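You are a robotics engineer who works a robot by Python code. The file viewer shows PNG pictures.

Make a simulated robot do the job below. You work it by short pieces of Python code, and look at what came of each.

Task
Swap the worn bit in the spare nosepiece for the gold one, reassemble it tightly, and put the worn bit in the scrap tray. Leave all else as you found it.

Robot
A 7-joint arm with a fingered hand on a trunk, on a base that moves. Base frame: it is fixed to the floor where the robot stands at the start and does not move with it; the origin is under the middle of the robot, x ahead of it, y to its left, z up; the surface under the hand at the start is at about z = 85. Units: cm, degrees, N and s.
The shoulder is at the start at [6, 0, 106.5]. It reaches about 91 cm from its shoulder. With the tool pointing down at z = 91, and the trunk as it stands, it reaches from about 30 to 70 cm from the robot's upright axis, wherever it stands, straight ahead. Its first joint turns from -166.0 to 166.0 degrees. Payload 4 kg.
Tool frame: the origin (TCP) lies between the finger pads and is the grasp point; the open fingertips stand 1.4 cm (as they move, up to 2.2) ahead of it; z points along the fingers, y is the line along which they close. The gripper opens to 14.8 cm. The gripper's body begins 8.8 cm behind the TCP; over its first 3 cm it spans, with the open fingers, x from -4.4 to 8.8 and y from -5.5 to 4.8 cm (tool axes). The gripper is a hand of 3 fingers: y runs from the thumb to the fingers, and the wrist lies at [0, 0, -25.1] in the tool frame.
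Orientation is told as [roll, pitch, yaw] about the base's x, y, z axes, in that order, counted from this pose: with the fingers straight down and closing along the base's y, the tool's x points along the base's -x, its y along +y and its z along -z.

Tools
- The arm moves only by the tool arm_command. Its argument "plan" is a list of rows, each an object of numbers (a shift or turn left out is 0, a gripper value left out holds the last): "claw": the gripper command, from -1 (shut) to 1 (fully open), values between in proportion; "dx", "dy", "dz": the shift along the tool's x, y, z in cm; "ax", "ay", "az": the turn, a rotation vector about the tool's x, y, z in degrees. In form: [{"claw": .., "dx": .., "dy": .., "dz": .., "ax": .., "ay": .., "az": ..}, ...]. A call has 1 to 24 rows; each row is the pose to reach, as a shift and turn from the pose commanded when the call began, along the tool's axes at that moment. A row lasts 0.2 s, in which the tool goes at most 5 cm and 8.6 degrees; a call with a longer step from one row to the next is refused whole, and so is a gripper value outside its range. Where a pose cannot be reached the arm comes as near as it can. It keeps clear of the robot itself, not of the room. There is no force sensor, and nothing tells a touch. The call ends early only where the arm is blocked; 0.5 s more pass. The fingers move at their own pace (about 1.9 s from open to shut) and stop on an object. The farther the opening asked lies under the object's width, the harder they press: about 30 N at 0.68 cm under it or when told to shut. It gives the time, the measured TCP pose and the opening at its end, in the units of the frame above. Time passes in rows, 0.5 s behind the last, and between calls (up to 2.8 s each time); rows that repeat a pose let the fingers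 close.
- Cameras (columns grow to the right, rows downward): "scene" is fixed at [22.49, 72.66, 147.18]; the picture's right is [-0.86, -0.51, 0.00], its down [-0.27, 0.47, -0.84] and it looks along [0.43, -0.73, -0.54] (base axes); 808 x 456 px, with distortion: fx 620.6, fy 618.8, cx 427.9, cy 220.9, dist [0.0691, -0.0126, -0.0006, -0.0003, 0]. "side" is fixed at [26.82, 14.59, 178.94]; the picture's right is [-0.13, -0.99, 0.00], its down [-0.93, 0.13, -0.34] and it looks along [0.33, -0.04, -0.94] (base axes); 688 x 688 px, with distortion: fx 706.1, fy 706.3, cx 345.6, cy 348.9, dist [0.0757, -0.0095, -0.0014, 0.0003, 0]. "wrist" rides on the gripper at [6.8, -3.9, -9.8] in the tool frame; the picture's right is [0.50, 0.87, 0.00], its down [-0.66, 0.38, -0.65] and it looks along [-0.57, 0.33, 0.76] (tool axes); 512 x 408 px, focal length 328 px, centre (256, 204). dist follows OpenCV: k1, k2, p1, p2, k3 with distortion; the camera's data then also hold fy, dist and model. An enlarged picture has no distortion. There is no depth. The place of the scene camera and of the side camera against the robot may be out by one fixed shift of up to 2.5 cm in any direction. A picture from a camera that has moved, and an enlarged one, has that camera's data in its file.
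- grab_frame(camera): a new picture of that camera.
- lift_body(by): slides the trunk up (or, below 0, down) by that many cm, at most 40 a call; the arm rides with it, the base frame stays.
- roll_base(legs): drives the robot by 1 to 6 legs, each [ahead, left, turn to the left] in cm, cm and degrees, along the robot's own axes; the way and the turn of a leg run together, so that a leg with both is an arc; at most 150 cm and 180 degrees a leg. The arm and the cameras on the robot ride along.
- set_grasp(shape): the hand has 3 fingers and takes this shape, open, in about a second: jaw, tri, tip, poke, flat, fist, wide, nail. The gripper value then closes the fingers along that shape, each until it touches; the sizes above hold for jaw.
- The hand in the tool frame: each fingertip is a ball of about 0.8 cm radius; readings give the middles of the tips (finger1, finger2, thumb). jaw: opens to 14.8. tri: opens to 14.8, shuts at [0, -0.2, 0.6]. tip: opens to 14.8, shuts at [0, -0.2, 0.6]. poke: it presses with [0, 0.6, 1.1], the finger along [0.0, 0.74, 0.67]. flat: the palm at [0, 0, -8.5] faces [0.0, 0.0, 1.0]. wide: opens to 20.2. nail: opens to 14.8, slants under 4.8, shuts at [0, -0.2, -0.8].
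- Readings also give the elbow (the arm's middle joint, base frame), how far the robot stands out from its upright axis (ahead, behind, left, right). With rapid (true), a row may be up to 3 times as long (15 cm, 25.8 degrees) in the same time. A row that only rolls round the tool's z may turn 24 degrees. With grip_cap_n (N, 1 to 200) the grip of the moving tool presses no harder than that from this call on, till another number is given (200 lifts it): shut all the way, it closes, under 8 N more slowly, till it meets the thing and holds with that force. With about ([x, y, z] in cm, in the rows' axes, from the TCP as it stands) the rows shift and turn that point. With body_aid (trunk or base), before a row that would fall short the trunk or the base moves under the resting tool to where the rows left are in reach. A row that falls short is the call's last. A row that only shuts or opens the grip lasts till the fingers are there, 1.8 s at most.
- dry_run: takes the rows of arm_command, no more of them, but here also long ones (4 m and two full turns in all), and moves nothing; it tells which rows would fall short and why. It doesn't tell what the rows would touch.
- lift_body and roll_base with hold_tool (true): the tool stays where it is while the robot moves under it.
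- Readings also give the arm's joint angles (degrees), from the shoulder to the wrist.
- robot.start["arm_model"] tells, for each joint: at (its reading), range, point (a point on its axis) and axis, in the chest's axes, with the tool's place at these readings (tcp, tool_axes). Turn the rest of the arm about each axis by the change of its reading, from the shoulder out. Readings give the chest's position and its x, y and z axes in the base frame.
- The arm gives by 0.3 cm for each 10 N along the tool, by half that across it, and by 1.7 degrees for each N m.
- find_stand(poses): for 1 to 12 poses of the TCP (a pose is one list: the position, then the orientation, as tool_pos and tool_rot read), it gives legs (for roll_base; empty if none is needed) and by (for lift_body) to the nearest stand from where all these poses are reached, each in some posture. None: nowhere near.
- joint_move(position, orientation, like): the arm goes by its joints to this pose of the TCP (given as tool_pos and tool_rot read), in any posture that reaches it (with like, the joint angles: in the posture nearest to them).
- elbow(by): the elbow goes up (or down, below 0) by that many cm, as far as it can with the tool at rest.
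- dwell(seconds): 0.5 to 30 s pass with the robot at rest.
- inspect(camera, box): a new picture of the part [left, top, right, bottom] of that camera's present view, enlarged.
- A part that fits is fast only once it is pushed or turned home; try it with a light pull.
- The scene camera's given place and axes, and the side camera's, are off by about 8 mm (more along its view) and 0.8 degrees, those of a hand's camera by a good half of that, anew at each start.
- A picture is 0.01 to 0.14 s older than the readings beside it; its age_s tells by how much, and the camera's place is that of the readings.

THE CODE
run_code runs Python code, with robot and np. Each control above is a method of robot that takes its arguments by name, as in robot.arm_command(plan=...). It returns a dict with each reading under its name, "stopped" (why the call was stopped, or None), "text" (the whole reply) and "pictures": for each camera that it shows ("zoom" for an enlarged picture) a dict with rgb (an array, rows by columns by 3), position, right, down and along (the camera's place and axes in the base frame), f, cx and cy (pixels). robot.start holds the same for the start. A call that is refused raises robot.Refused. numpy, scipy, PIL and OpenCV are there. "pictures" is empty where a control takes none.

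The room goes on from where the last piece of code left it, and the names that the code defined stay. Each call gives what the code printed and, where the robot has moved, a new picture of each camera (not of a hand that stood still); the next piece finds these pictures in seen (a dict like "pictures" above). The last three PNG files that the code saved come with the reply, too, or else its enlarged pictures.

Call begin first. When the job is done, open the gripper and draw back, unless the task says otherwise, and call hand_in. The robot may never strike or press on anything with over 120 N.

Request:
begin()

```text
The code runs in /workdir/runs/start0.
time_s: 0.0
tool_pos: [37.51, -12.91, 113.24]
tool_rot: [0.0, -0.1, -0.1]
width: 14.78
shape: jaw
fingertips: [[7.11, 4.11, 0.6], [-7.08, 4.11, 0.67], [0.02, -8.24, 0.66]]
joint angles: [-25.5, -5.2, -44.6, 103.7, -3.7, 80.1, -108.3]
elbow: [6.7, -2.78, 140.46]
trunk travel left (down, up): [-50.0, 9.0]
robot x, y, heading: [0.24, 0.22, -0.2]
stands out: [45.7, 28.5, 32.6, 26.1]
chest position: [0.07, -0.06, 106.38]
chest axes: [[1.0, 0.0, 0.0], [0.0, 1.0, 0.0], [0.0, 0.0, 1.0]]
at 0 s; pictures: scene, wrist, side
```

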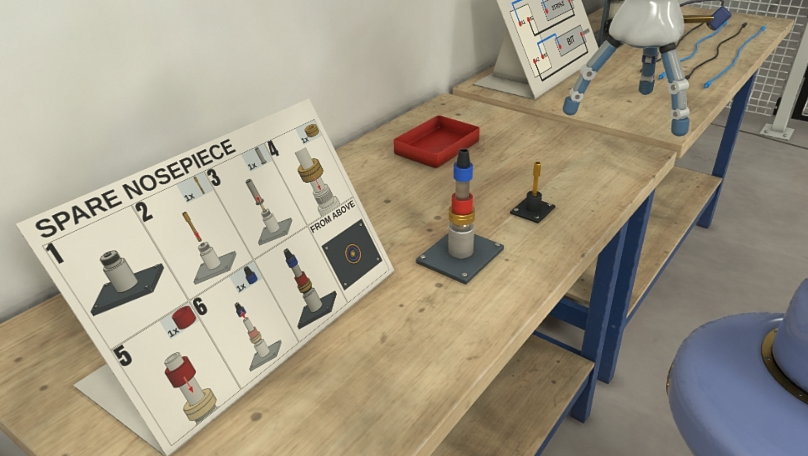

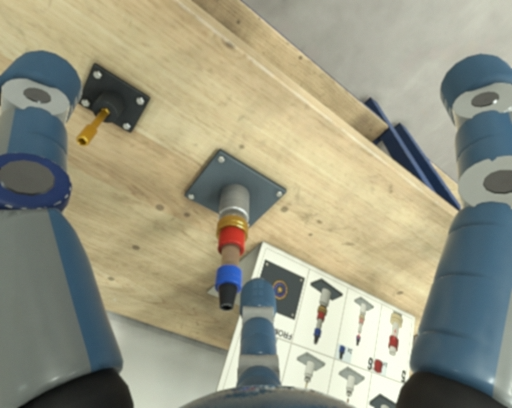

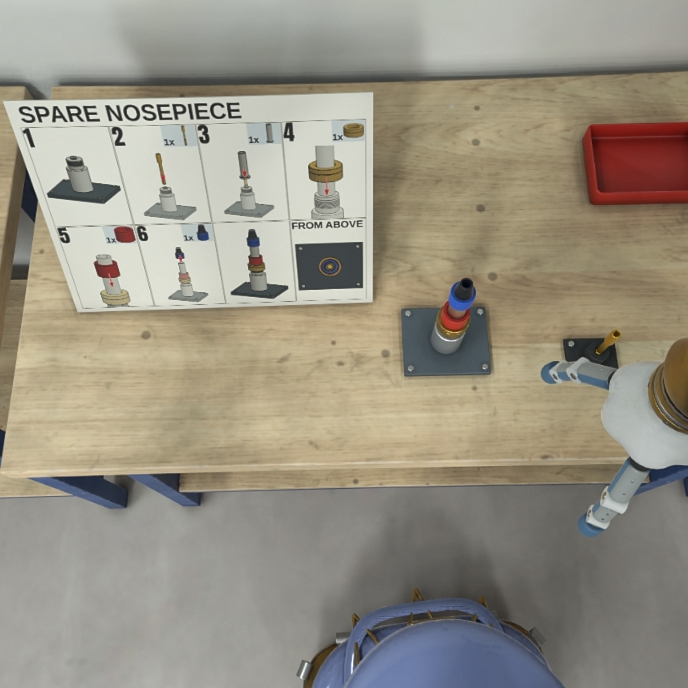

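```python
from PIL import Image
import os
print(os.getcwd())
def save(p,name): Image.fromarray(p['rgb']).save(name)
r=robot.inspect(camera='side',box=[0,85,200,225]); save(r['pictures']['zoom'],'a.png')
r=robot.inspect(camera='side',box=[185,85,385,225]); save(r['pictures']['zoom'],'b.png')
r=robot.inspect(camera='side',box=[50,210,250,320]); save(r['pictures']['zoom'],'c.png')
print(r['text']); print(r['pictures']['zoom']['rgb'].shape)
print(robot.start['arm_model'])
```

```text
/workdir/runs/start0
3.50 times; it has an f, cx and cy of its own
(688, 688, 3)
{'at': [-25.54, -5.24, -44.58, 103.68, -3.73, 80.1, -108.27], 'range': [[-164.0, 164.0], [-84.0, 118.0], [-147.0, 147.0], [2.0, 147.0], [-164.0, 164.0], [-115.0, 115.0], [-172.0, 172.0]], 'point': [[6.0, 0.0, -16.17], [6.0, 0.0, 0.02], [5.17, -0.4, 10.08], [6.67, -2.53, 33.78], [16.87, -6.14, 35.58], [37.44, -12.94, 31.79], [37.44, -12.93, 24.79]], 'axis': [[0.0, 0.0, -1.0], [-0.4312, 0.9023, 0.0], [-0.0824, -0.0394, 0.9958], [0.3235, 0.9441, 0.0642], [0.9354, -0.3088, -0.1723], [0.3135, 0.9496, 0.0001], [-0.0003, 0.0002, -1.0]], 'slides': [False, False, False, False, False, False, False], 'tcp': [37.43, -12.93, 6.72], 'tool_axes': [[-1.0, 0.0, 0.0003], [0.0, 1.0, 0.0002], [-0.0003, 0.0002, -1.0]]}
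at 0 s; pictures: a.png, b.png, c.png
```

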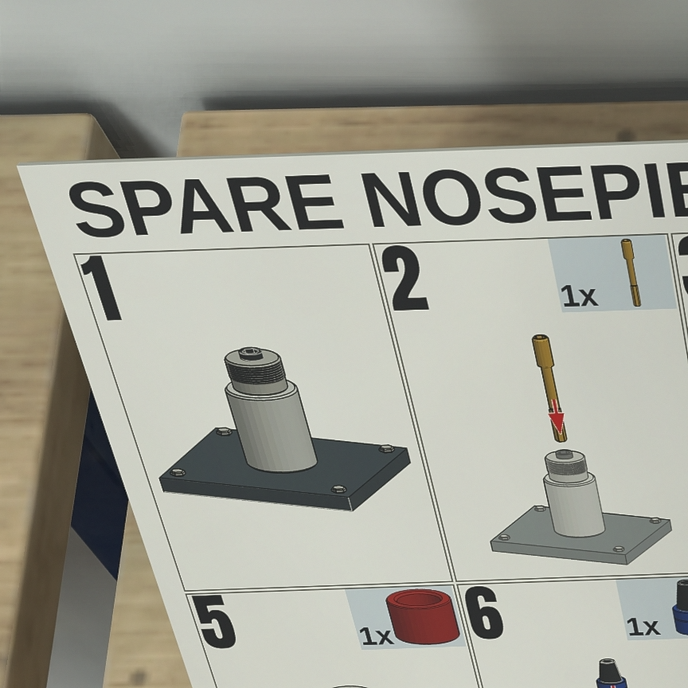

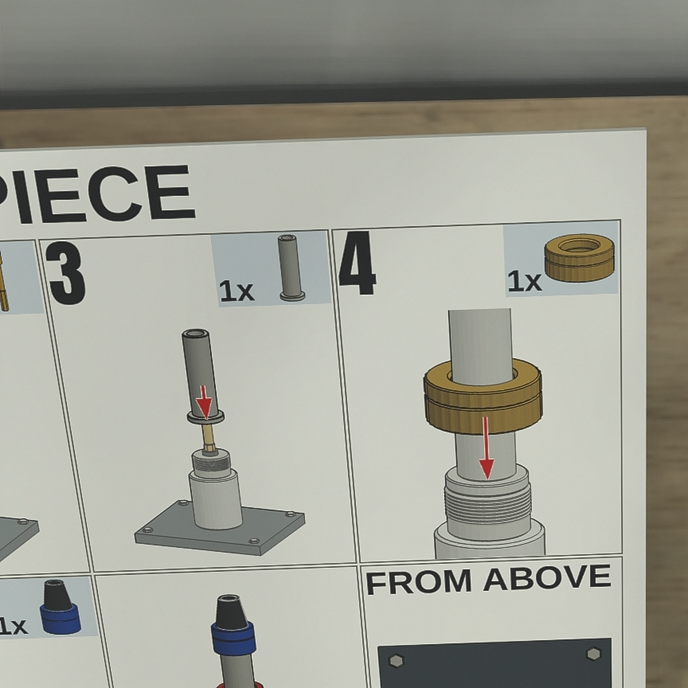

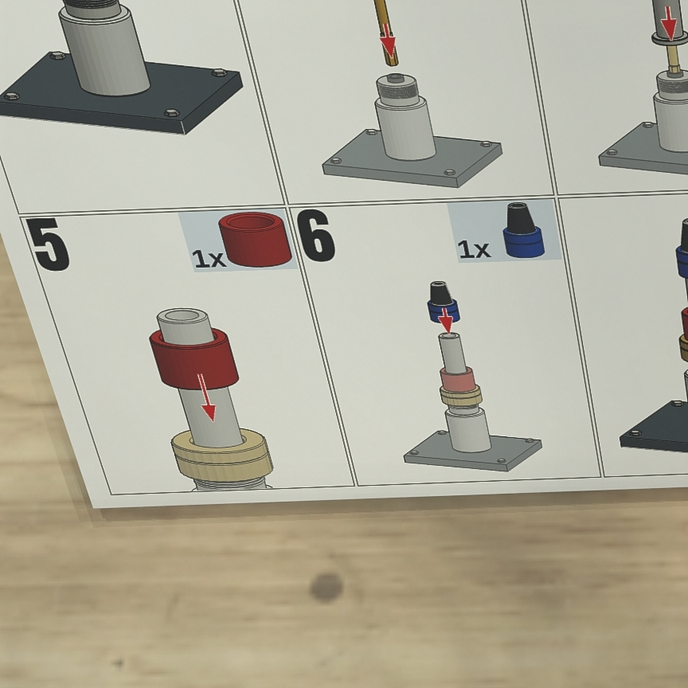

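```python
r=robot.inspect(camera='scene',box=[400,140,520,290]); save(r['pictures']['zoom'],'a.png'); ZA=r['pictures']['zoom']
r=robot.inspect(camera='scene',box=[490,150,580,235]); save(r['pictures']['zoom'],'b.png'); ZB=r['pictures']['zoom']
r=robot.inspect(camera='side',box=[390,265,510,385]); save(r['pictures']['zoom'],'c.png'); ZC=r['pictures']['zoom']
for z in (ZA,ZB,ZC): print({k:v for k,v in z.items() if k!='rgb'}, z['rgb'].shape)
for k,z in robot.start['pictures'].items(): print(k,{k:v for k,v in z.items() if k!='rgb'})
```

```text
{'position': array([ 22.49,  72.66, 147.18]), 'right': array([-0.8631, -0.5051,  0.    ]), 'down': array([-0.2724,  0.4655, -0.8421]), 'along': array([ 0.4253, -0.7268, -0.5394]), 'f': 1881.1, 'cx': 306.7, 'cy': 245.3, 'age_s': 0.09} (455, 808, 3)
{'position': array([ 22.49,  72.66, 147.18]), 'right': array([-0.8631, -0.5051,  0.    ]), 'down': array([-0.2724,  0.4655, -0.8421]), 'along': array([ 0.4253, -0.7268, -0.5394]), 'f': 3319.7, 'cx': -167.3, 'cy': 379.5, 'age_s': 0.09} (455, 808, 3)
{'position': array([ 26.82,  14.59, 178.94]), 'right': array([-0.1338, -0.991 ,  0.    ]), 'down': array([-0.9337,  0.1261, -0.335 ]), 'along': array([ 0.332 , -0.0448, -0.9422]), 'f': 4055.6, 'cx': -253.6, 'cy': 480.9, 'age_s': 0.108} (688, 688, 3)
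scene {'position': array([ 22.49,  72.66, 147.18]), 'right': array([-0.8631, -0.5051,  0.    ]), 'down': array([-0.2724,  0.4655, -0.8421]), 'along': array([ 0.4253, -0.7268, -0.5394]), 'f': 620.6, 'cx': 427.9, 'cy': 220.9, 'fy': 618.8, 'dist': array([ 0.0691, -0.0126, -0.0006, -0.0003,  0.    ]), 'model': 'radial', 'age_s': 0.09}
wrist {'position': array([ 30.61, -16.83, 122.87]), 'right': array([-4.998e-01,  8.661e-01,  1.000e-04]), 'down': array([0.6555, 0.3783, 0.6537]), 'along': array([ 0.5661,  0.3268, -0.7568]), 'f': 328.5, 'cx': 256.0, 'cy': 204.0, 'age_s': 0.016}
side {'position': array([ 26.82,  14.59, 178.94]), 'right': array([-0.1338, -0.991 ,  0.    ]), 'down': array([-0.9337,  0.1261, -0.335 ]), 'along': array([ 0.332 , -0.0448, -0.9422]), 'f': 706.1, 'cx': 345.6, 'cy': 348.9, 'fy': 706.3, 'dist': array([ 0.0757, -0.0095, -0.0014,  0.0003,  0.    ]), 'model': 'radial', 'age_s': 0.108}
at 0 s; pictures: a.png, b.png, c.png
```

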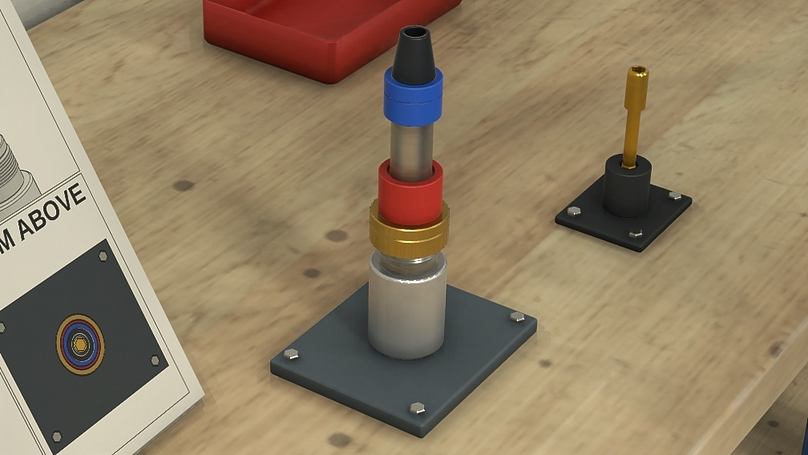

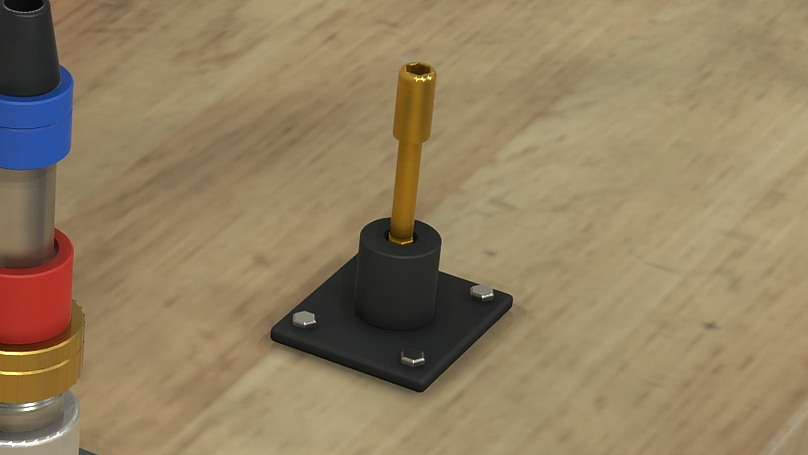

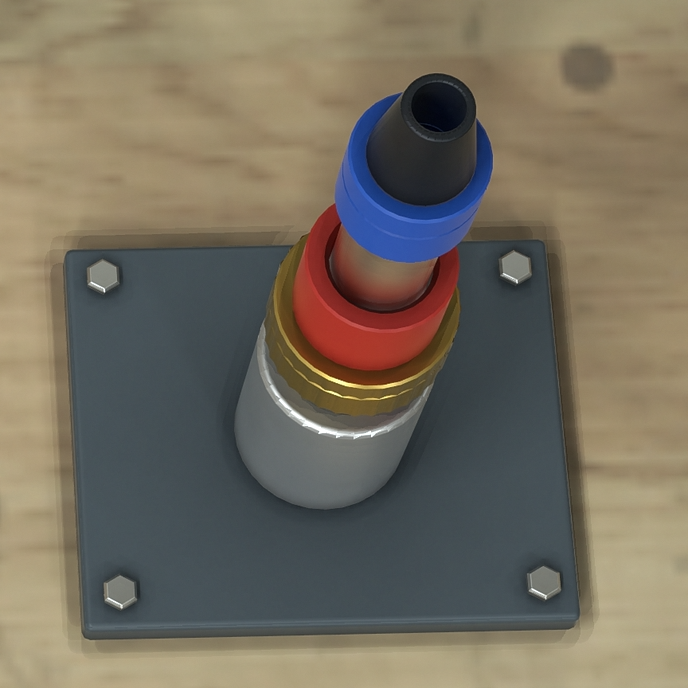

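```python
r=robot.inspect(camera='side',box=[150,210,300,310]); save(r['pictures']['zoom'],'a.png')
r=robot.inspect(camera='side',box=[270,195,385,310]); save(r['pictures']['zoom'],'b.png')
r=robot.inspect(camera='side',box=[110,115,225,230]); save(r['pictures']['zoom'],'c.png')
```

```text
at 0 s; pictures: a.png, b.png, c.png
```

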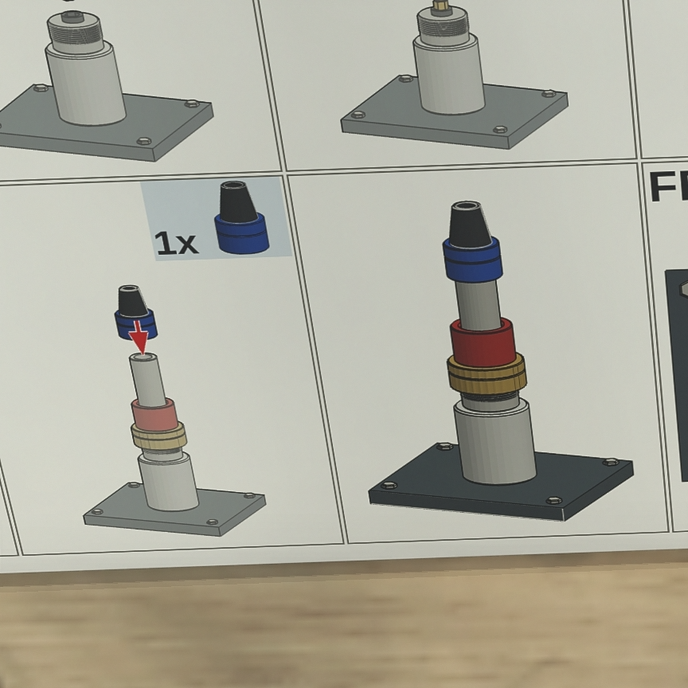

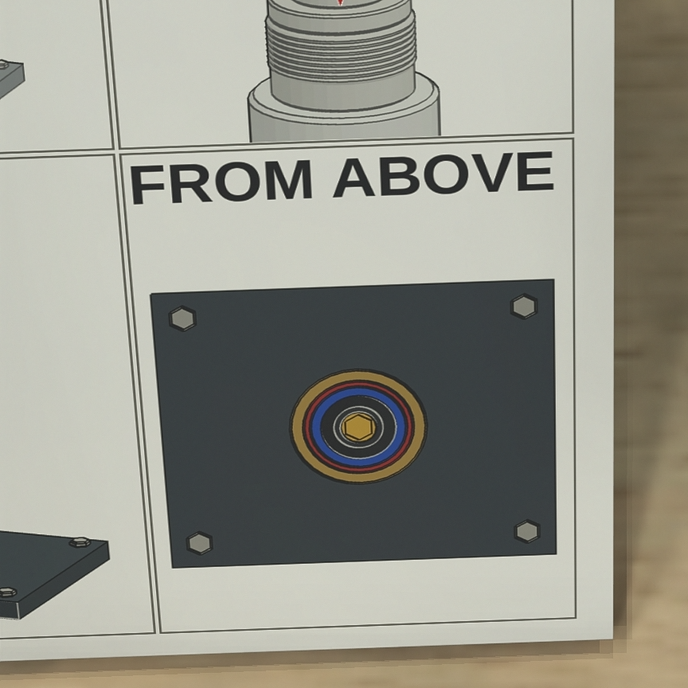

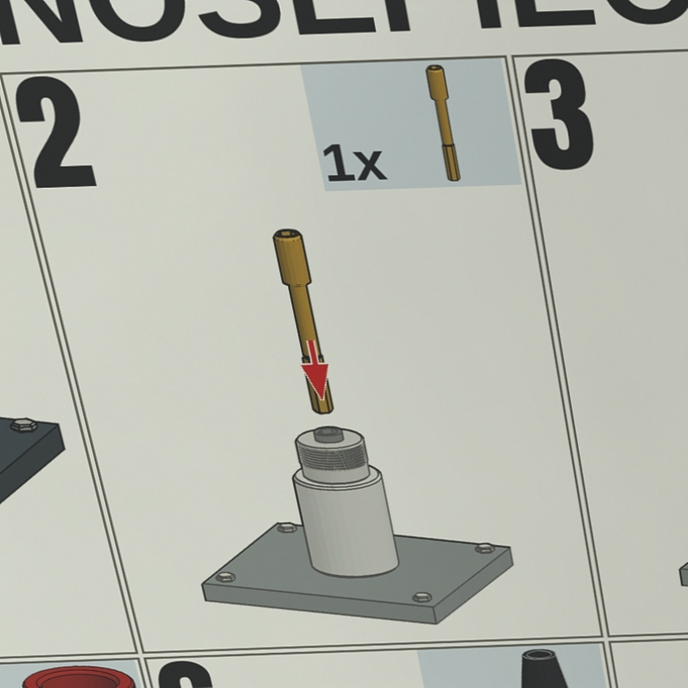

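```python
r=robot.inspect(camera='scene',box=[190,230,350,380]); save(r['pictures']['zoom'],'a.png')
r=robot.inspect(camera='scene',box=[400,143,530,219]); save(r['pictures']['zoom'],'b.png'); ZS1=r['pictures']['zoom']
r=robot.inspect(camera='scene',box=[400,200,530,276]); save(r['pictures']['zoom'],'c.png'); ZS2=r['pictures']['zoom']
for z in (ZS1,ZS2): print({k:v for k,v in z.items() if k!='rgb'}, z['rgb'].shape)
```

```text
{'position': array([ 22.49,  72.66, 147.18]), 'right': array([-0.8631, -0.5051,  0.    ]), 'down': array([-0.2724,  0.4655, -0.8421]), 'along': array([ 0.4253, -0.7268, -0.5394]), 'f': 3713.0, 'cx': 182.4, 'cy': 466.6, 'age_s': 0.09} (455, 808, 3)
{'position': array([ 22.49,  72.66, 147.18]), 'right': array([-0.8631, -0.5051,  0.    ]), 'down': array([-0.2724,  0.4655, -0.8421]), 'along': array([ 0.4253, -0.7268, -0.5394]), 'f': 3709.0, 'cx': 182.7, 'cy': 124.9, 'age_s': 0.09} (455, 808, 3)
at 0 s; pictures: a.png, b.png, c.png
```

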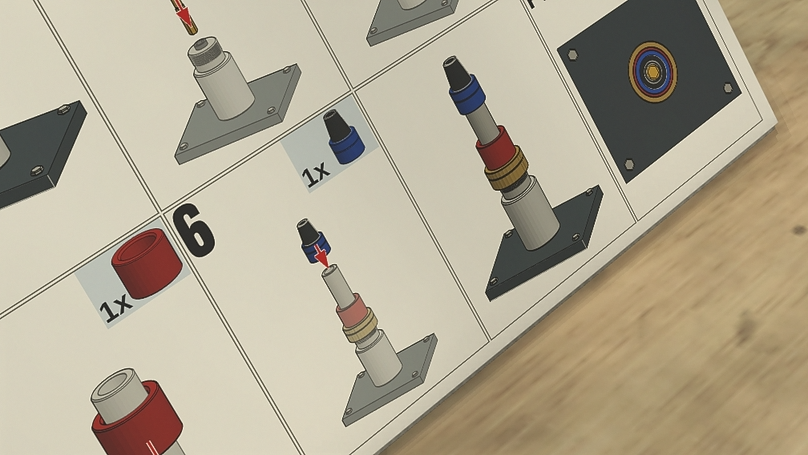

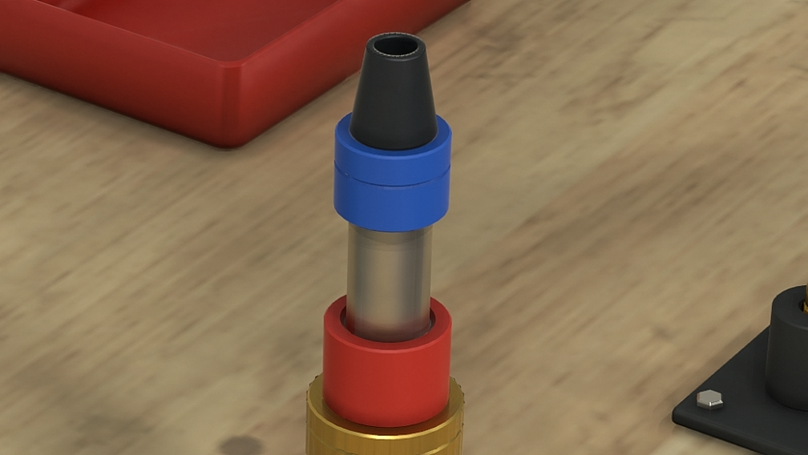

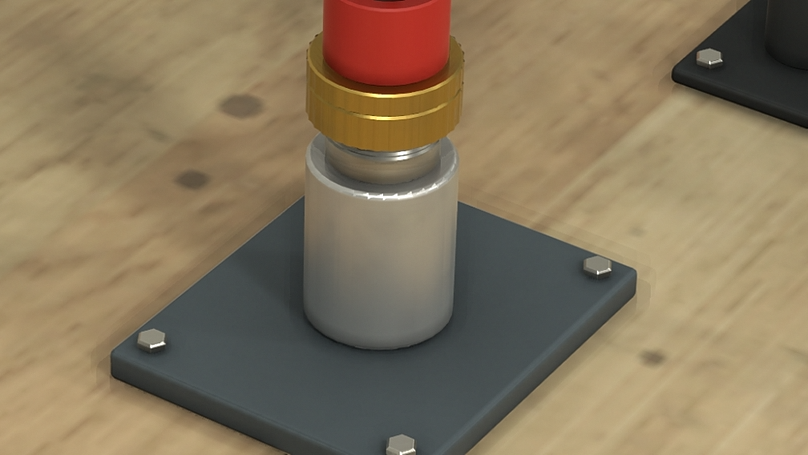

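```python
import cv2
from scipy.spatial.transform import Rotation as Rot
from scipy.optimize import least_squares
def ray(p,u,v):
    if 'dist' in p and p.get('dist') is not None:
        K=np.array([[p['f'],0,p['cx']],[0,p.get('fy',p['f']),p['cy']],[0,0,1]])
        x,y=cv2.undistortPoints(np.array([[[u,v]]],float),K,np.array(p['dist']))[0,0]
    else:
        x=(u-p['cx'])/p['f']; y=(v-p['cy'])/p['f']
    d=np.array(p['along'])+x*np.array(p['right'])+y*np.array(p['down'])
    return np.array(p['position'],float), d/np.linalg.norm(d)
def tri(rs):
    A=np.zeros((3,3));b=np.zeros(3)
    for o,d in rs:
        M=np.eye(3)-np.outer(d,d);A+=M;b+=M@o
    X=np.linalg.solve(A,b)
    return X,[np.linalg.norm(np.cross(X-o,d)) for o,d in rs]
def onz(r,z):
    o,d=r; return o+d*(z-o[2])/d[2]
def proj(p,X):
    X=np.array(X,float)-p['position']
    c=np.stack([X@p['right'],X@p['down'],X@p['along']],-1)
    x=c[...,0]/c[...,2];y=c[...,1]/c[...,2]
    if p.get('dist') is not None:
        k1,k2,p1,p2,k3=p['dist'];r2=x*x+y*y;f=1+k1*r2+k2*r2*r2
        x,y=x*f+2*p1*x*y+p2*(r2+2*x*x),y*f+p1*(r2+2*y*y)+2*p2*x*y
    return np.stack([p['f']*x+p['cx'],p.get('fy',p['f'])*y+p['cy']],-1)
W0=robot.start['pictures']['wrist']
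np.set_printoptions(precision=2,suppress=True)
print('tip',tri([ray(ZA,415,32),ray(ZC,438,106)]), tri([ray(ZA,415,32),ray(ZC,438,106),ray(W0,226,306)]))
for a,c,w in [((291,353),(102,274),(191,196)),((417,407),(120,591),(281,190)),((517,316),(545,581),(221,159))]:
    print(tri([ray(ZA,*a),ray(ZC,*c)]), onz(ray(W0,*w),86.3))
S0=robot.start['pictures']['side']
print('bit',tri([ray(ZB,418,70),ray(S0,617,334)]),tri([ray(ZB,418,70),ray(W0,82,141)]))
print(robot.start.keys())
```

```text
tip (array([ 59.78,  -3.46, 105.23]), [np.float64(0.9308781400630339), np.float64(0.930878140063035)]) (array([ 59.94,  -3.97, 104.1 ]), [np.float64(1.47756443183155), np.float64(0.5815454269528996), np.float64(0.9527630066062409)])
(array([64.46,  1.  , 86.6 ]), [np.float64(0.889919842551653), np.float64(0.8899198425516293)]) [61.33 -9.91 86.3 ]
(array([56.25,  1.91, 86.72]), [np.float64(0.8830885218351359), np.float64(0.883088521835123)]) [53.92  0.72 86.3 ]
(array([55.16, -8.2 , 86.83]), [np.float64(0.9343104646196722), np.float64(0.9343104646196462)]) [53.49 -8.94 86.3 ]
bit (array([ 54.62, -22.98,  95.79]), [np.float64(1.0667836192557387), np.float64(1.0667836192557354)]) (array([ 54.95, -23.68,  94.59]), [np.float64(1.3590974155802575), np.float64(1.359097415580269)])
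dict_keys(['stopped', 'text', 'time_s', 'tool_pos', 'tool_rot', 'width', 'shape', 'fingertips', 'joint angles', 'elbow', 'trunk travel left (down, up)', 'robot x, y, heading', 'stands out', 'chest position', 'chest axes', 'pictures', 'arm_model'])
at 0 s; pictures: none, as the robot has not moved
```

```python
R0=np.diag([-1.,1,-1])
def RM(rpy): return Rot.from_euler('xyz',rpy,degrees=True).as_matrix()@R0
def rpy(R): return Rot.from_matrix(R@R0).as_euler('xyz',degrees=True)
def pose(r): return np.array(r['tool_pos'],float),RM(r['tool_rot'])
def row(p0,Ra,p,R,claw=None):
    d=Ra.T@(np.array(p)-p0); a=Rot.from_matrix(Ra.T@R).as_rotvec(degrees=True)
    o=dict(dx=float(d[0]),dy=float(d[1]),dz=float(d[2]),ax=float(a[0]),ay=float(a[1]),az=float(a[2]))
    if claw is not None:o['claw']=float(claw)
    return o
p0,Ra=pose(robot.start)
for P in [(59,-4,113),(59,-4,116),(59,-4,120),(75,-25,100),(55,-23,110),(50,8,88)]:
    r=robot.dry_run(plan=[row(p0,Ra,P,RM([0,0,0]))]); print(P,r['text'])
for uv in [(100,474),(400,467),(600,462),(590,126),(595,203),(687,203),(373,303),(78,311)]:
    print(uv,onz(ray(S0,*uv),85.5))
SC0=robot.start['pictures']['scene']
for uv in [(394,143),(432,156),(480,127),(441,114)]:
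    print(uv,onz(ray(SC0,*uv),88))
```

```text
(59, -4, 113) every row is in reach
fingertips at the last pose, as now bent (base frame): [[51.8, 0.1, 112.3], [66.0, 0.1, 112.3], [58.9, -12.2, 112.3]]
(59, -4, 116) every row is in reach
fingertips at the last pose, as now bent (base frame): [[51.8, 0.1, 115.3], [66.0, 0.1, 115.3], [58.9, -12.2, 115.3]]
(59, -4, 120) every row is in reach
fingertips at the last pose, as now bent (base frame): [[51.8, 0.1, 119.3], [66.0, 0.1, 119.3], [58.9, -12.2, 119.3]]
(75, -25, 100) would fall short: row 1 (row 1: the arm is stretched; short by 11.4 cm and 0.0 degrees; no clear posture reaches the last pose from here; it does with the base 20.0 cm ahead and 0.0 to the left; with body_aid the robot looks for a place from which the rows are in reach)
fingertips at the last pose, as now bent (base frame): [[67.8, -20.9, 99.3], [82.0, -20.8, 99.3], [74.9, -33.1, 99.3]]
(55, -23, 110) every row is in reach
fingertips at the last pose, as now bent (base frame): [[47.8, -18.9, 109.3], [62.0, -18.9, 109.3], [54.9, -31.2, 109.3]]
(50, 8, 88) every row is in reach
fingertips at the last pose, as now bent (base frame): [[42.7, 12.1, 87.4], [56.9, 12.1, 87.3], [49.8, -0.2, 87.3]]
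(100, 474) [46.81 44.32 85.5 ]
(400, 467) [42.35  5.23 85.5 ]
(600, 462) [ 39.61 -20.89  85.5 ]
(590, 126) [ 91.02 -32.36  85.5 ]
(595, 203) [ 77.67 -29.89  85.5 ]
(687, 203) [ 75.68 -43.09  85.5 ]
(373, 303) [66.15  5.31 85.5 ]
(78, 311) [70.44 46.95 85.5 ]
(394, 143) [ 91.64 -30.77  88.  ]
(432, 156) [ 81.27 -29.51  88.  ]
(480, 127) [ 79.13 -47.97  88.  ]
(441, 114) [ 90.65 -50.07  88.  ]
at 0 s; pictures: scene, wrist, side
```

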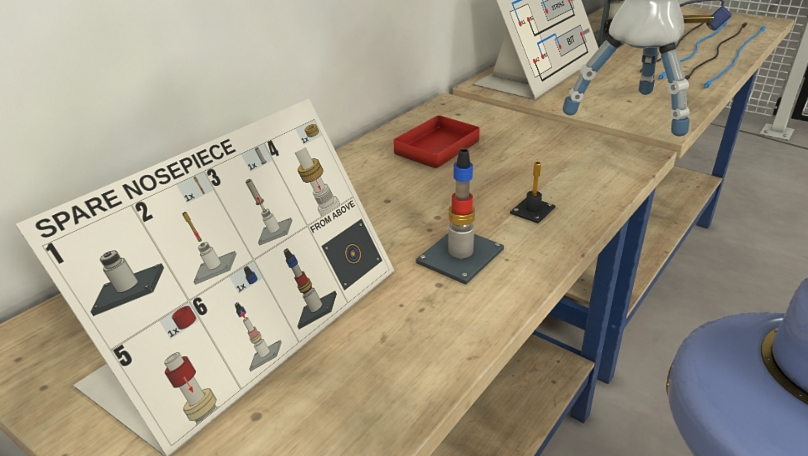

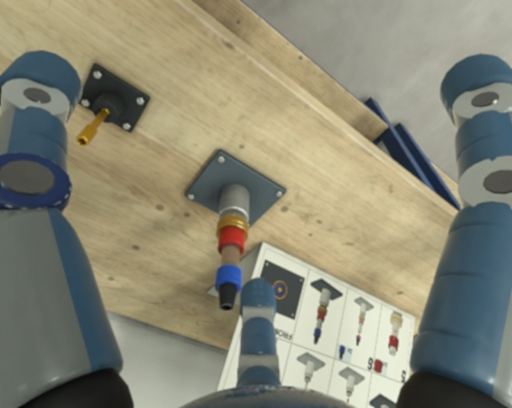

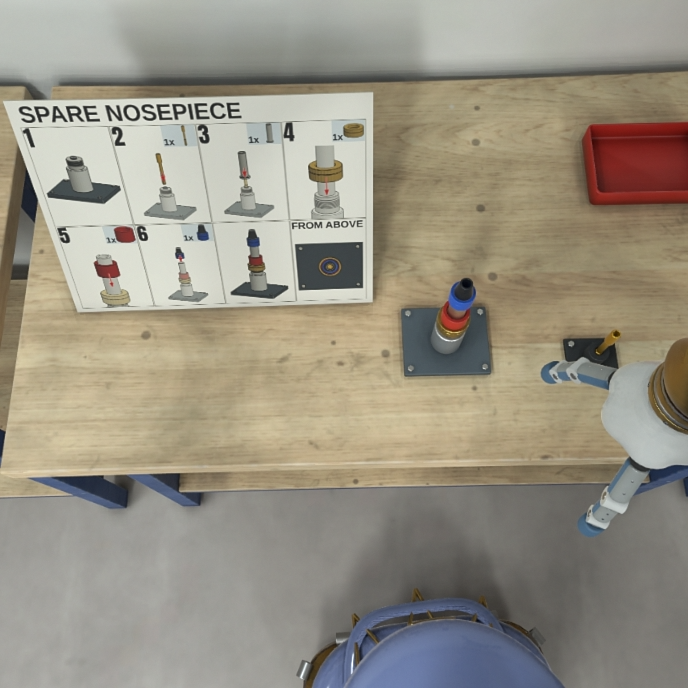

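```python
from scipy.spatial.transform import Slerp
class St: pass
S=St(); S.r=robot.start; S.p,S.R=pose(robot.start); S.claw=1.0; S.log=[]
def show(r=None):
    r=r or S.r
    print('t',r['time_s'],'pos',r['tool_pos'],'rot',r['tool_rot'],'w',r['width'],'tips',r['fingertips'],'J',r['joint angles'],'stop',r['stopped'])
def send(poses,claws=None,**kw):
    # poses: list of (p,R) absolute commanded poses
    i=0
    while i<len(poses):
        ch=poses[i:i+24]
        plan=[row(S.p,S.R,p,R,None if claws is None else claws[i+j]) for j,(p,R) in enumerate(ch)]
        r=robot.arm_command(plan=plan,**kw); S.r=r; S.log.append(r['text'])
        S.p,S.R=np.array(ch[-1][0],float),ch[-1][1]
        if claws is not None and claws[i+len(ch)-1] is not None: S.claw=claws[i+len(ch)-1]
        if r['stopped']:
            print('STOPPED',r['text']); S.p,S.R=pose(r); return r
        i+=24
    return r
def path(p0,Ra,p,R,step=2.5,astep=7):
    p=np.array(p,float); rv=Rot.from_matrix(Ra.T@R).as_rotvec()
    n=max(1,int(np.ceil(max(np.linalg.norm(p-p0)/step,np.degrees(np.linalg.norm(rv))/astep))))
    return [(p0+(p-p0)*k/n,Ra@Rot.from_rotvec(rv*k/n).as_matrix()) for k in range(1,n+1)]
def go(p=None,yaw=None,R=None,claw=None,step=2.5,astep=7,**kw):
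    if p is None:p=S.p
    if R is None:R=S.R if yaw is None else RM([0,0,yaw])
    ps=path(S.p,S.R,p,R,step,astep)
    return send(ps,None if claw is None else [claw]*len(ps),**kw)
def grip(c,n=1,**kw):
    return send([(S.p,S.R)]*n,[c]*n,**kw)
CAL=[]
def snap():
    r=robot.grab_frame(camera='wrist'); w=r['pictures']['wrist']; 
    CAL.append((w,S.r)); save(w,'cal%d.png'%len(CAL)); return w
r=go((48,-12,114),yaw=0); print(r['text']); snap()
r=go((52,-8,114),yaw=-30); show(); snap()
r=go((55,-18,112),yaw=-60); show(); snap()
```

```text
time_s: 1.5
tool_pos: [47.89, -12.13, 113.86]
tool_rot: [0.0, 0.2, 0.0]
width: 14.78
shape: jaw
fingertips: [[7.11, 4.11, 0.6], [-7.08, 4.11, 0.67], [0.02, -8.24, 0.66]]
joint angles: [-18.3, 17.0, -44.7, 82.3, 11.9, 85.7, -116.0]
elbow: [18.4, 1.54, 137.99]
joints allow a turn about the tool's z of: [320.0, -60.0]
trunk travel left (down, up): [-50.0, 9.0]
robot x, y, heading: [0.24, 0.22, -0.2]
stands out: [56.2, 28.5, 32.6, 26.1]
chest position: [0.05, -0.06, 106.38]
chest axes: [[1.0, 0.0, 0.0002], [0.0, 1.0, 0.0], [-0.0002, 0.0, 1.0]]
t 3.0 pos [51.86, -8.1, 113.9] rot [-0.2, 0.1, -30.1] w 14.78 tips [[7.11, 4.11, 0.6], [-7.08, 4.11, 0.67], [0.02, -8.24, 0.66]] J [-23.5, 24.1, -49.0, 75.1, 17.8, 88.7, -83.3] stop None
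t 4.5 pos [54.87, -18.06, 111.76] rot [-0.1, -0.1, -59.9] w 14.78 tips [[7.11, 4.11, 0.6], [-7.08, 4.11, 0.67], [0.02, -8.24, 0.66]] J [-7.5, 37.1, -52.6, 61.9, 28.6, 93.1, -67.3] stop None
at 4 s; pictures: scene, wrist, side, cal1.png, cal2.png, cal3.png
```

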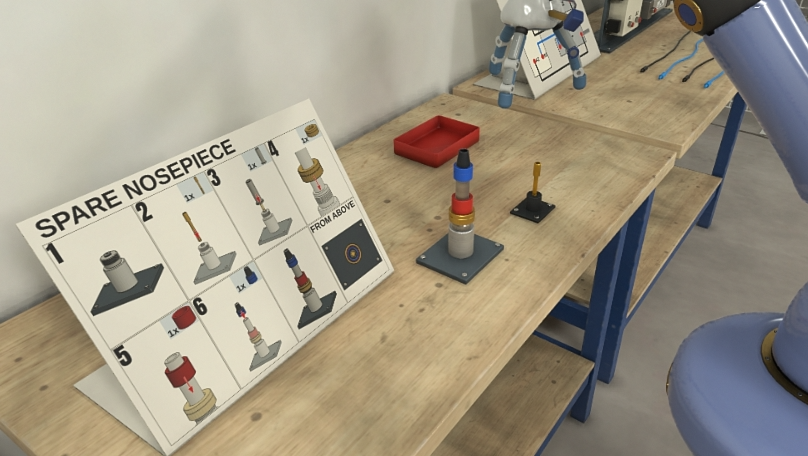

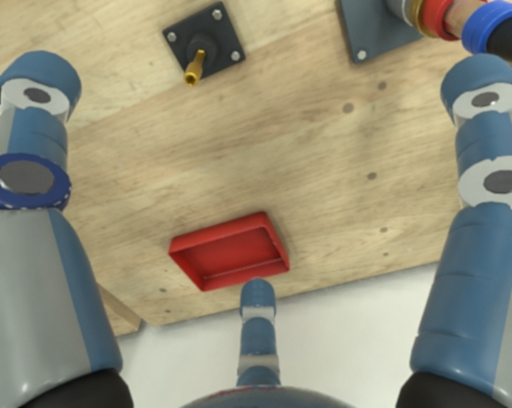

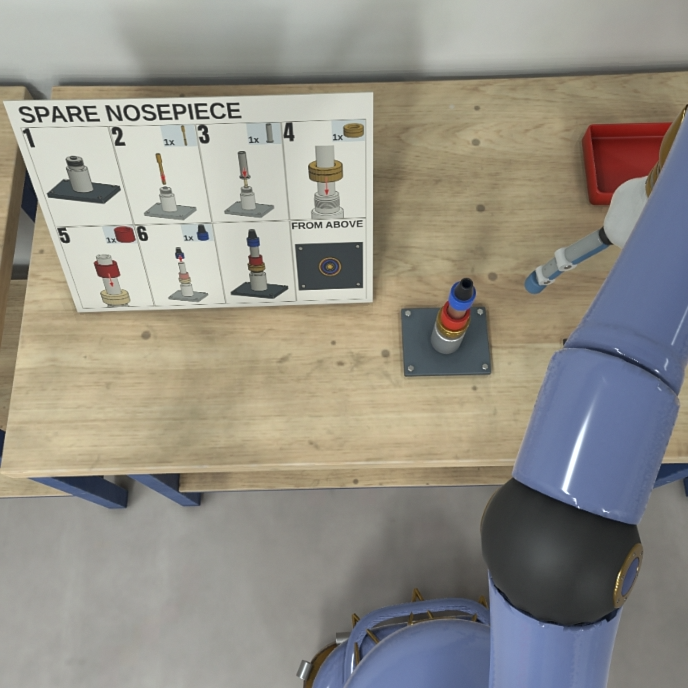

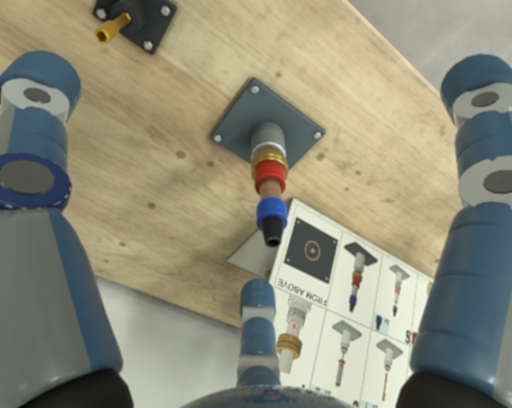

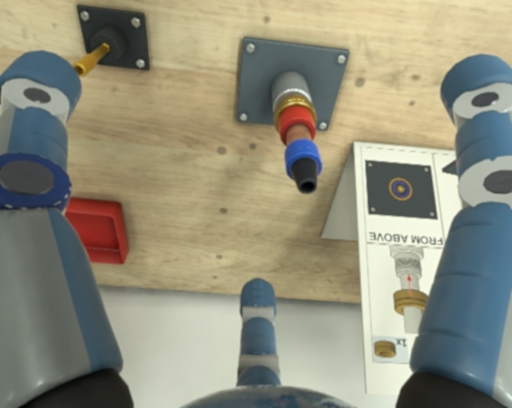

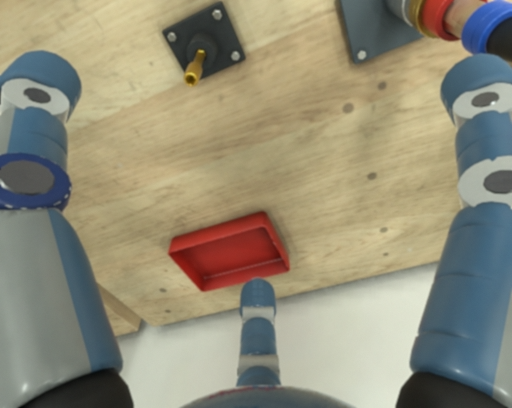

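```python
r=go((53,-4,113),yaw=-85); show(); snap()
r=go((60,-5,114),yaw=-130); show(); snap()
r=go((57,-13,115),yaw=-160); show(); snap()
```

```text
t 6.2 pos [52.9, -4.15, 112.91] rot [0.0, -0.2, -85.1] w 14.78 tips [[7.11, 4.11, 0.6], [-7.08, 4.11, 0.67], [0.02, -8.24, 0.66]] J [-34.5, 29.3, -61.4, 75.6, 25.2, 89.5, -28.5] stop None
t 8.1 pos [59.93, -5.11, 113.84] rot [-0.4, -0.4, -129.9] w 14.78 tips [[7.11, 4.11, 0.6], [-7.08, 4.11, 0.67], [0.02, -8.24, 0.66]] J [-18.7, 45.1, -61.2, 47.9, 39.4, 103.2, 16.6] stop None
t 9.5 pos [56.9, -12.86, 114.89] rot [0.0, 0.1, -160.0] w 14.78 tips [[7.11, 4.11, 0.6], [-7.08, 4.11, 0.67], [0.02, -8.24, 0.66]] J [-15.1, 43.6, -68.6, 54.0, 41.4, 102.7, 34.5] stop None
at 9 s; pictures: scene, wrist, side, cal4.png, cal5.png, cal6.png
```

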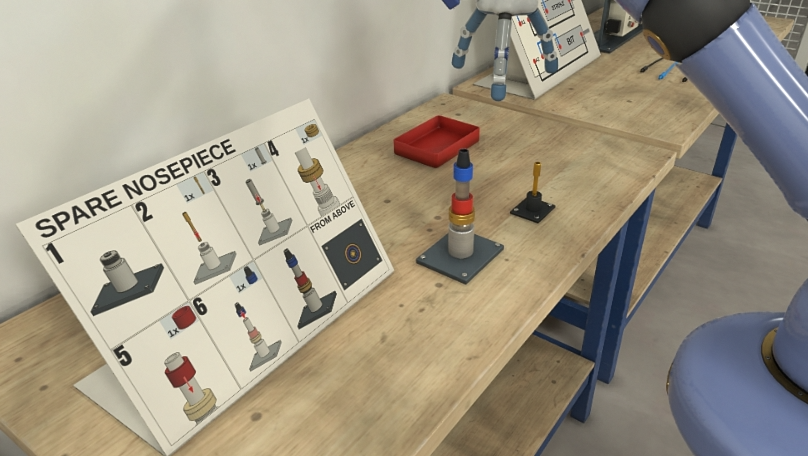

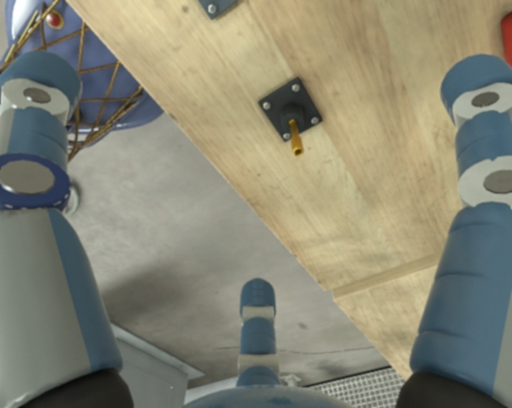

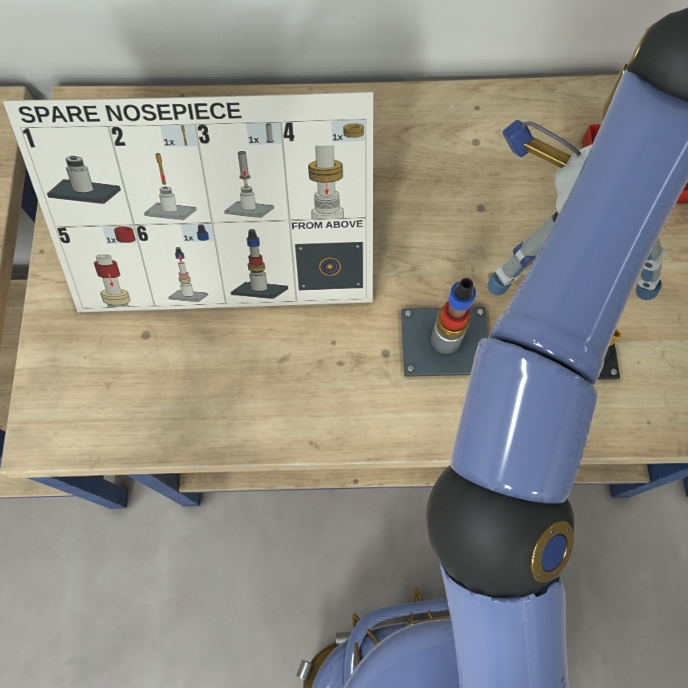

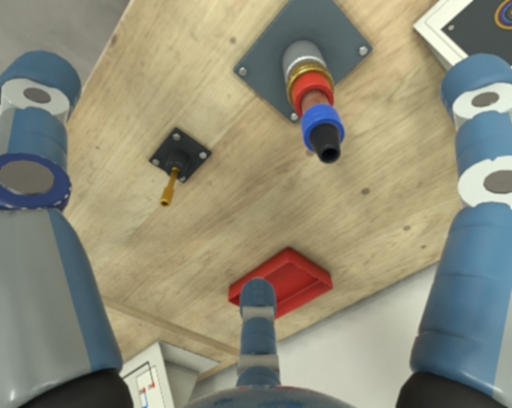

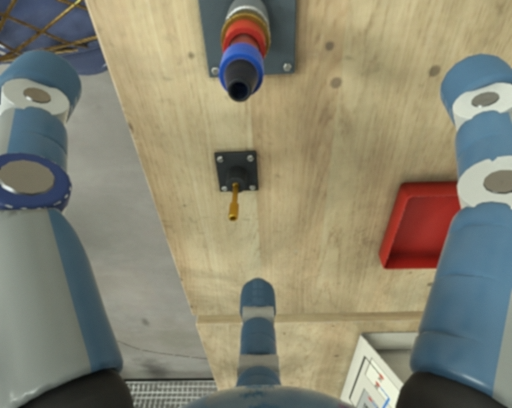

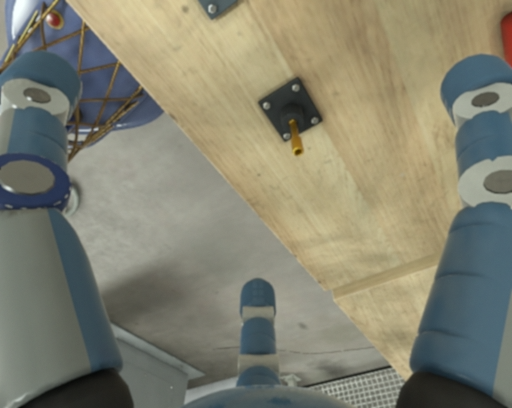

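```python
views=[(W0,robot.start)]+CAL
obs={0:dict(D=(191,196),C=(221,159),B=(281,190),G=(97,74),F=(141,101),E=(127,126),H=(85,102),T=(226,306),U=(82,141)),
1:dict(D=(217,138),C=(255,90),B=(318,135),E=(148,45),F=(166,11),H=(102,14),T=(272,242),U=(102,36),K1=(180,154),K2=(151,205)),
2:dict(C=(250,48),B=(341,59),D=(243,117),A=(323,125),G=(85,15),F=(135,22),E=(140,63),T=(307,186),U=(78,70),K1=(222,150),K2=(223,210)),
3:dict(D=(362,55),G=(171,37),F=(217,14),E=(235,56),U=(190,79),K1=(348,108),K2=(372,176)),
4:dict(C=(242,71),A=(363,50),D=(294,117),F=(176,136),G=(155,161),E=(203,155),H=(182,179),T=(329,155),U=(164,202),K2=(365,191)),
5:dict(C=(215,70),D=(287,67),F=(220,159),E=(250,158),G=(223,188),H=(252,187),T=(238,90),U=(233,217),K1=(336,83),K2=(434,71)),
6:dict(D=(212,8),F=(266,105),E=(296,88),G=(286,136),H=(315,120),U=(298,152))}
def refine(img,uv,bright,rad=4):
    g=img.astype(float).mean(2); u,v=uv
    for it in range(4):
        yy,xx=np.mgrid[0:g.shape[0],0:g.shape[1]]
        m=(xx-u)**2+(yy-v)**2<=(rad+1)**2
        vals=g[m] if bright else -g[m]
        th=(np.percentile(vals,15)+vals.max())/2
        w=np.clip(vals-th,0,None)**0.5
        u,v=(w*xx[m]).sum()/w.sum(),(w*yy[m]).sum()/w.sum()
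    return u,v
O=[]
for i,d in obs.items():
    for k,uv in d.items():
        if k in 'ABCDEFGH': uv=refine(views[i][0]['rgb'],uv,True)
        elif k[0]=='K': uv=refine(views[i][0]['rgb'],uv,False,6)
        O.append((i,k,np.array(uv,float)))
names=sorted({k for _,k,_ in O})
X0={k:tri([ray(views[i][0],*uv) for i,kk,uv in O if kk==k])[0] for k in names}
def camR(p): return np.stack([p['right'],p['down'],p['along']],1)
def adj(p,d):
    q=dict(p); Rc=camR(p); q['position']=p['position']+Rc@d[:3]; Rn=Rc@Rot.from_rotvec(np.radians(d[3:6])).as_matrix()
    q['right'],q['down'],q['along']=Rn.T; return q
def res(x):
    d=x[:6]; P=dict(zip(names,x[6:6+3*len(names)].reshape(-1,3))); e=x[6+3*len(names):].reshape(-1,6)
    cams=[adj(adj(v[0],d),e[i]) for i,v in enumerate(views)]
    out=[(proj(cams[i],P[k])-uv)/0.5 for i,k,uv in O]
    return np.concatenate(out+[d[:3]/0.5,d[3:]/0.5,(e[:,:3]/0.04).ravel(),(e[:,3:]/0.08).ravel()])
x0=np.concatenate([np.zeros(6)]+[X0[k] for k in names]+[np.zeros(6*len(views))])
sol=least_squares(res,x0,loss='soft_l1'); x=sol.x
cov=np.linalg.inv(sol.jac.T@sol.jac); sd=np.sqrt(np.diag(cov))
print(x[:6],sd[:6]); PT=dict(zip(names,x[6:6+3*len(names)].reshape(-1,3))); DW=x[:6]
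for j,k in enumerate(names): print(k,PT[k],sd[6+3*j:9+3*j])
print(np.abs(res(x)[:2*len(O)]*0.5).max(),np.std(res(x)[:2*len(O)]*0.5)); print(x[6+3*len(names):].reshape(-1,6))
print('post',np.mean([PT[k] for k in 'ABCD'],0),'holder',np.mean([PT[k] for k in 'EFGH'],0))
for w,r in views:
    p,R=pose(r); print(R.T@(w['position']-p), Rot.from_matrix(R.T@camR(w)).as_rotvec(degrees=True))
```

```text
[-0.22 -0.55 -0.39 -0.47  0.32 -0.45] [0.09 0.52 0.6  0.17 0.19 0.2 ]
A [63.32  0.56 85.1 ] [0.17 0.1  0.86]
B [54.97  1.36 85.45] [0.15 0.15 0.86]
C [53.98 -8.67 85.02] [0.07 0.06 0.81]
D [62.03 -9.65 85.45] [0.09 0.07 0.82]
E [ 55.92 -21.28  84.76] [0.07 0.07 0.81]
F [ 51.68 -20.8   84.72] [0.06 0.06 0.81]
G [ 51.07 -25.96  85.01] [0.08 0.09 0.82]
H [ 55.19 -26.42  85.39] [0.1  0.1  0.83]
K1 [ 67.86 -12.86  84.01] [0.1  0.09 0.82]
K2 [ 79.18 -13.24  84.06] [0.16 0.13 0.82]
T [ 58.71  -4.16 103.8 ] [0.06 0.07 0.79]
U [ 53.59 -23.73  93.97] [0.07 0.07 0.8 ]
67.97564128748024 7.716766395524423
[[ 0.01  0.01 -0.01 -0.03  0.06 -0.01]
 [ 0.    0.02 -0.04 -0.01  0.03 -0.01]
 [ 0.    0.01  0.02 -0.04  0.01 -0.  ]
 [-0.01 -0.01  0.01  0.01 -0.01 -0.05]
 [-0.03 -0.03  0.03  0.03 -0.03  0.01]
 [ 0.    0.03  0.01 -0.05 -0.05 -0.  ]
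 [ 0.01 -0.03 -0.02  0.14  0.    0.07]]
post [58.57 -4.1  85.26] holder [ 53.46 -23.61  84.97]
[ 6.88 -3.93 -9.64] [-36.92 -21.21  57.29]
[ 6.76 -3.86 -9.71] [-37.02 -21.37  57.3 ]
[ 6.91 -3.85 -9.73] [-36.96 -21.22  57.33]
[ 6.9  -3.81 -9.78] [-36.86 -21.25  57.34]
[ 6.95 -3.87 -9.73] [-36.89 -21.4   57.37]
[ 6.94 -4.08 -9.6 ] [-36.88 -21.12  57.3 ]
[ 6.75 -3.92 -9.66] [-37.03 -21.31  57.23]
at 9 s; pictures: none, as the robot has not moved
```

```python
rr=res(x)[:2*len(O)].reshape(-1,2)*0.5
for o,e in zip(O,rr):
    if np.abs(e).max()>1.0: print(o,e)
r=go((50,-12,115),yaw=-90); show()
def RT(yaw,tilt):
    # lean about the wrist picture's right axis
    R=RM([0,0,yaw]); return R@Rot.from_rotvec(np.radians(tilt)*np.array([0.5,0.866,0])).as_matrix()
r=go((52,-12,114),R=RT(-35,30)); show(); print(camR(r['pictures']['wrist'])[:,2] if r['pictures'] else ''); snap()
r=go((42,-13,108),R=RT(-35,-15)); show(); snap()
```

```text
(0, 'H', array([ 84.81, 102.63])) [-0.57  1.13]
(2, 'U', array([78., 70.])) [ 1.06 -0.24]
(3, 'D', array([361.48,  54.52])) [-0.12 -1.27]
(3, 'F', array([216.68,  11.3 ])) [0.25 1.16]
(4, 'D', array([293.65, 115.76])) [-1.06  0.47]
(4, 'G', array([150.99, 167.81])) [ 3.23 -6.26]
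(4, 'H', array([178.  , 185.64])) [ 1.43 -6.27]
(5, 'D', array([284.85,  65.46])) [0.14 2.  ]
(5, 'G', array([223.4 , 194.18])) [-0.37 -5.45]
(5, 'H', array([250.55, 195.41])) [ 0.09 -6.06]
(6, 'D', array([209.52,   7.87])) [ 67.98 -51.92]
(6, 'G', array([284.91, 135.33])) [0.03 1.1 ]
(6, 'H', array([313.94, 120.55])) [-1.05  1.87]
(6, 'U', array([298., 152.])) [-0.78 -1.24]
t 12.1 pos [49.83, -11.99, 114.76] rot [0.0, 0.0, -89.8] w 14.78 tips [[7.11, 4.11, 0.6], [-7.08, 4.11, 0.67], [0.02, -8.24, 0.66]] J [-26.2, 26.0, -62.1, 76.0, 22.8, 91.0, -32.9] stop None
t 14.1 pos [51.29, -11.89, 114.36] rot [-12.5, 14.8, -55.5] w 14.78 tips [[7.11, 4.11, 0.6], [-7.08, 4.11, 0.67], [0.02, -8.24, 0.66]] J [9.6, 37.2, -11.6, 47.4, 5.8, 115.1, -54.5] stop None

t 16.0 pos [42.22, -10.65, 106.84] rot [10.9, -24.1, -55.0] w 14.78 tips [[7.11, 4.11, 0.6], [-7.08, 4.11, 0.67], [0.02, -8.24, 0.66]] J [0.7, -12.4, -8.8, 128.1, -16.5, 40.4, -36.7] stop None
at 16 s; pictures: scene, wrist, side, cal7.png, cal8.png
```

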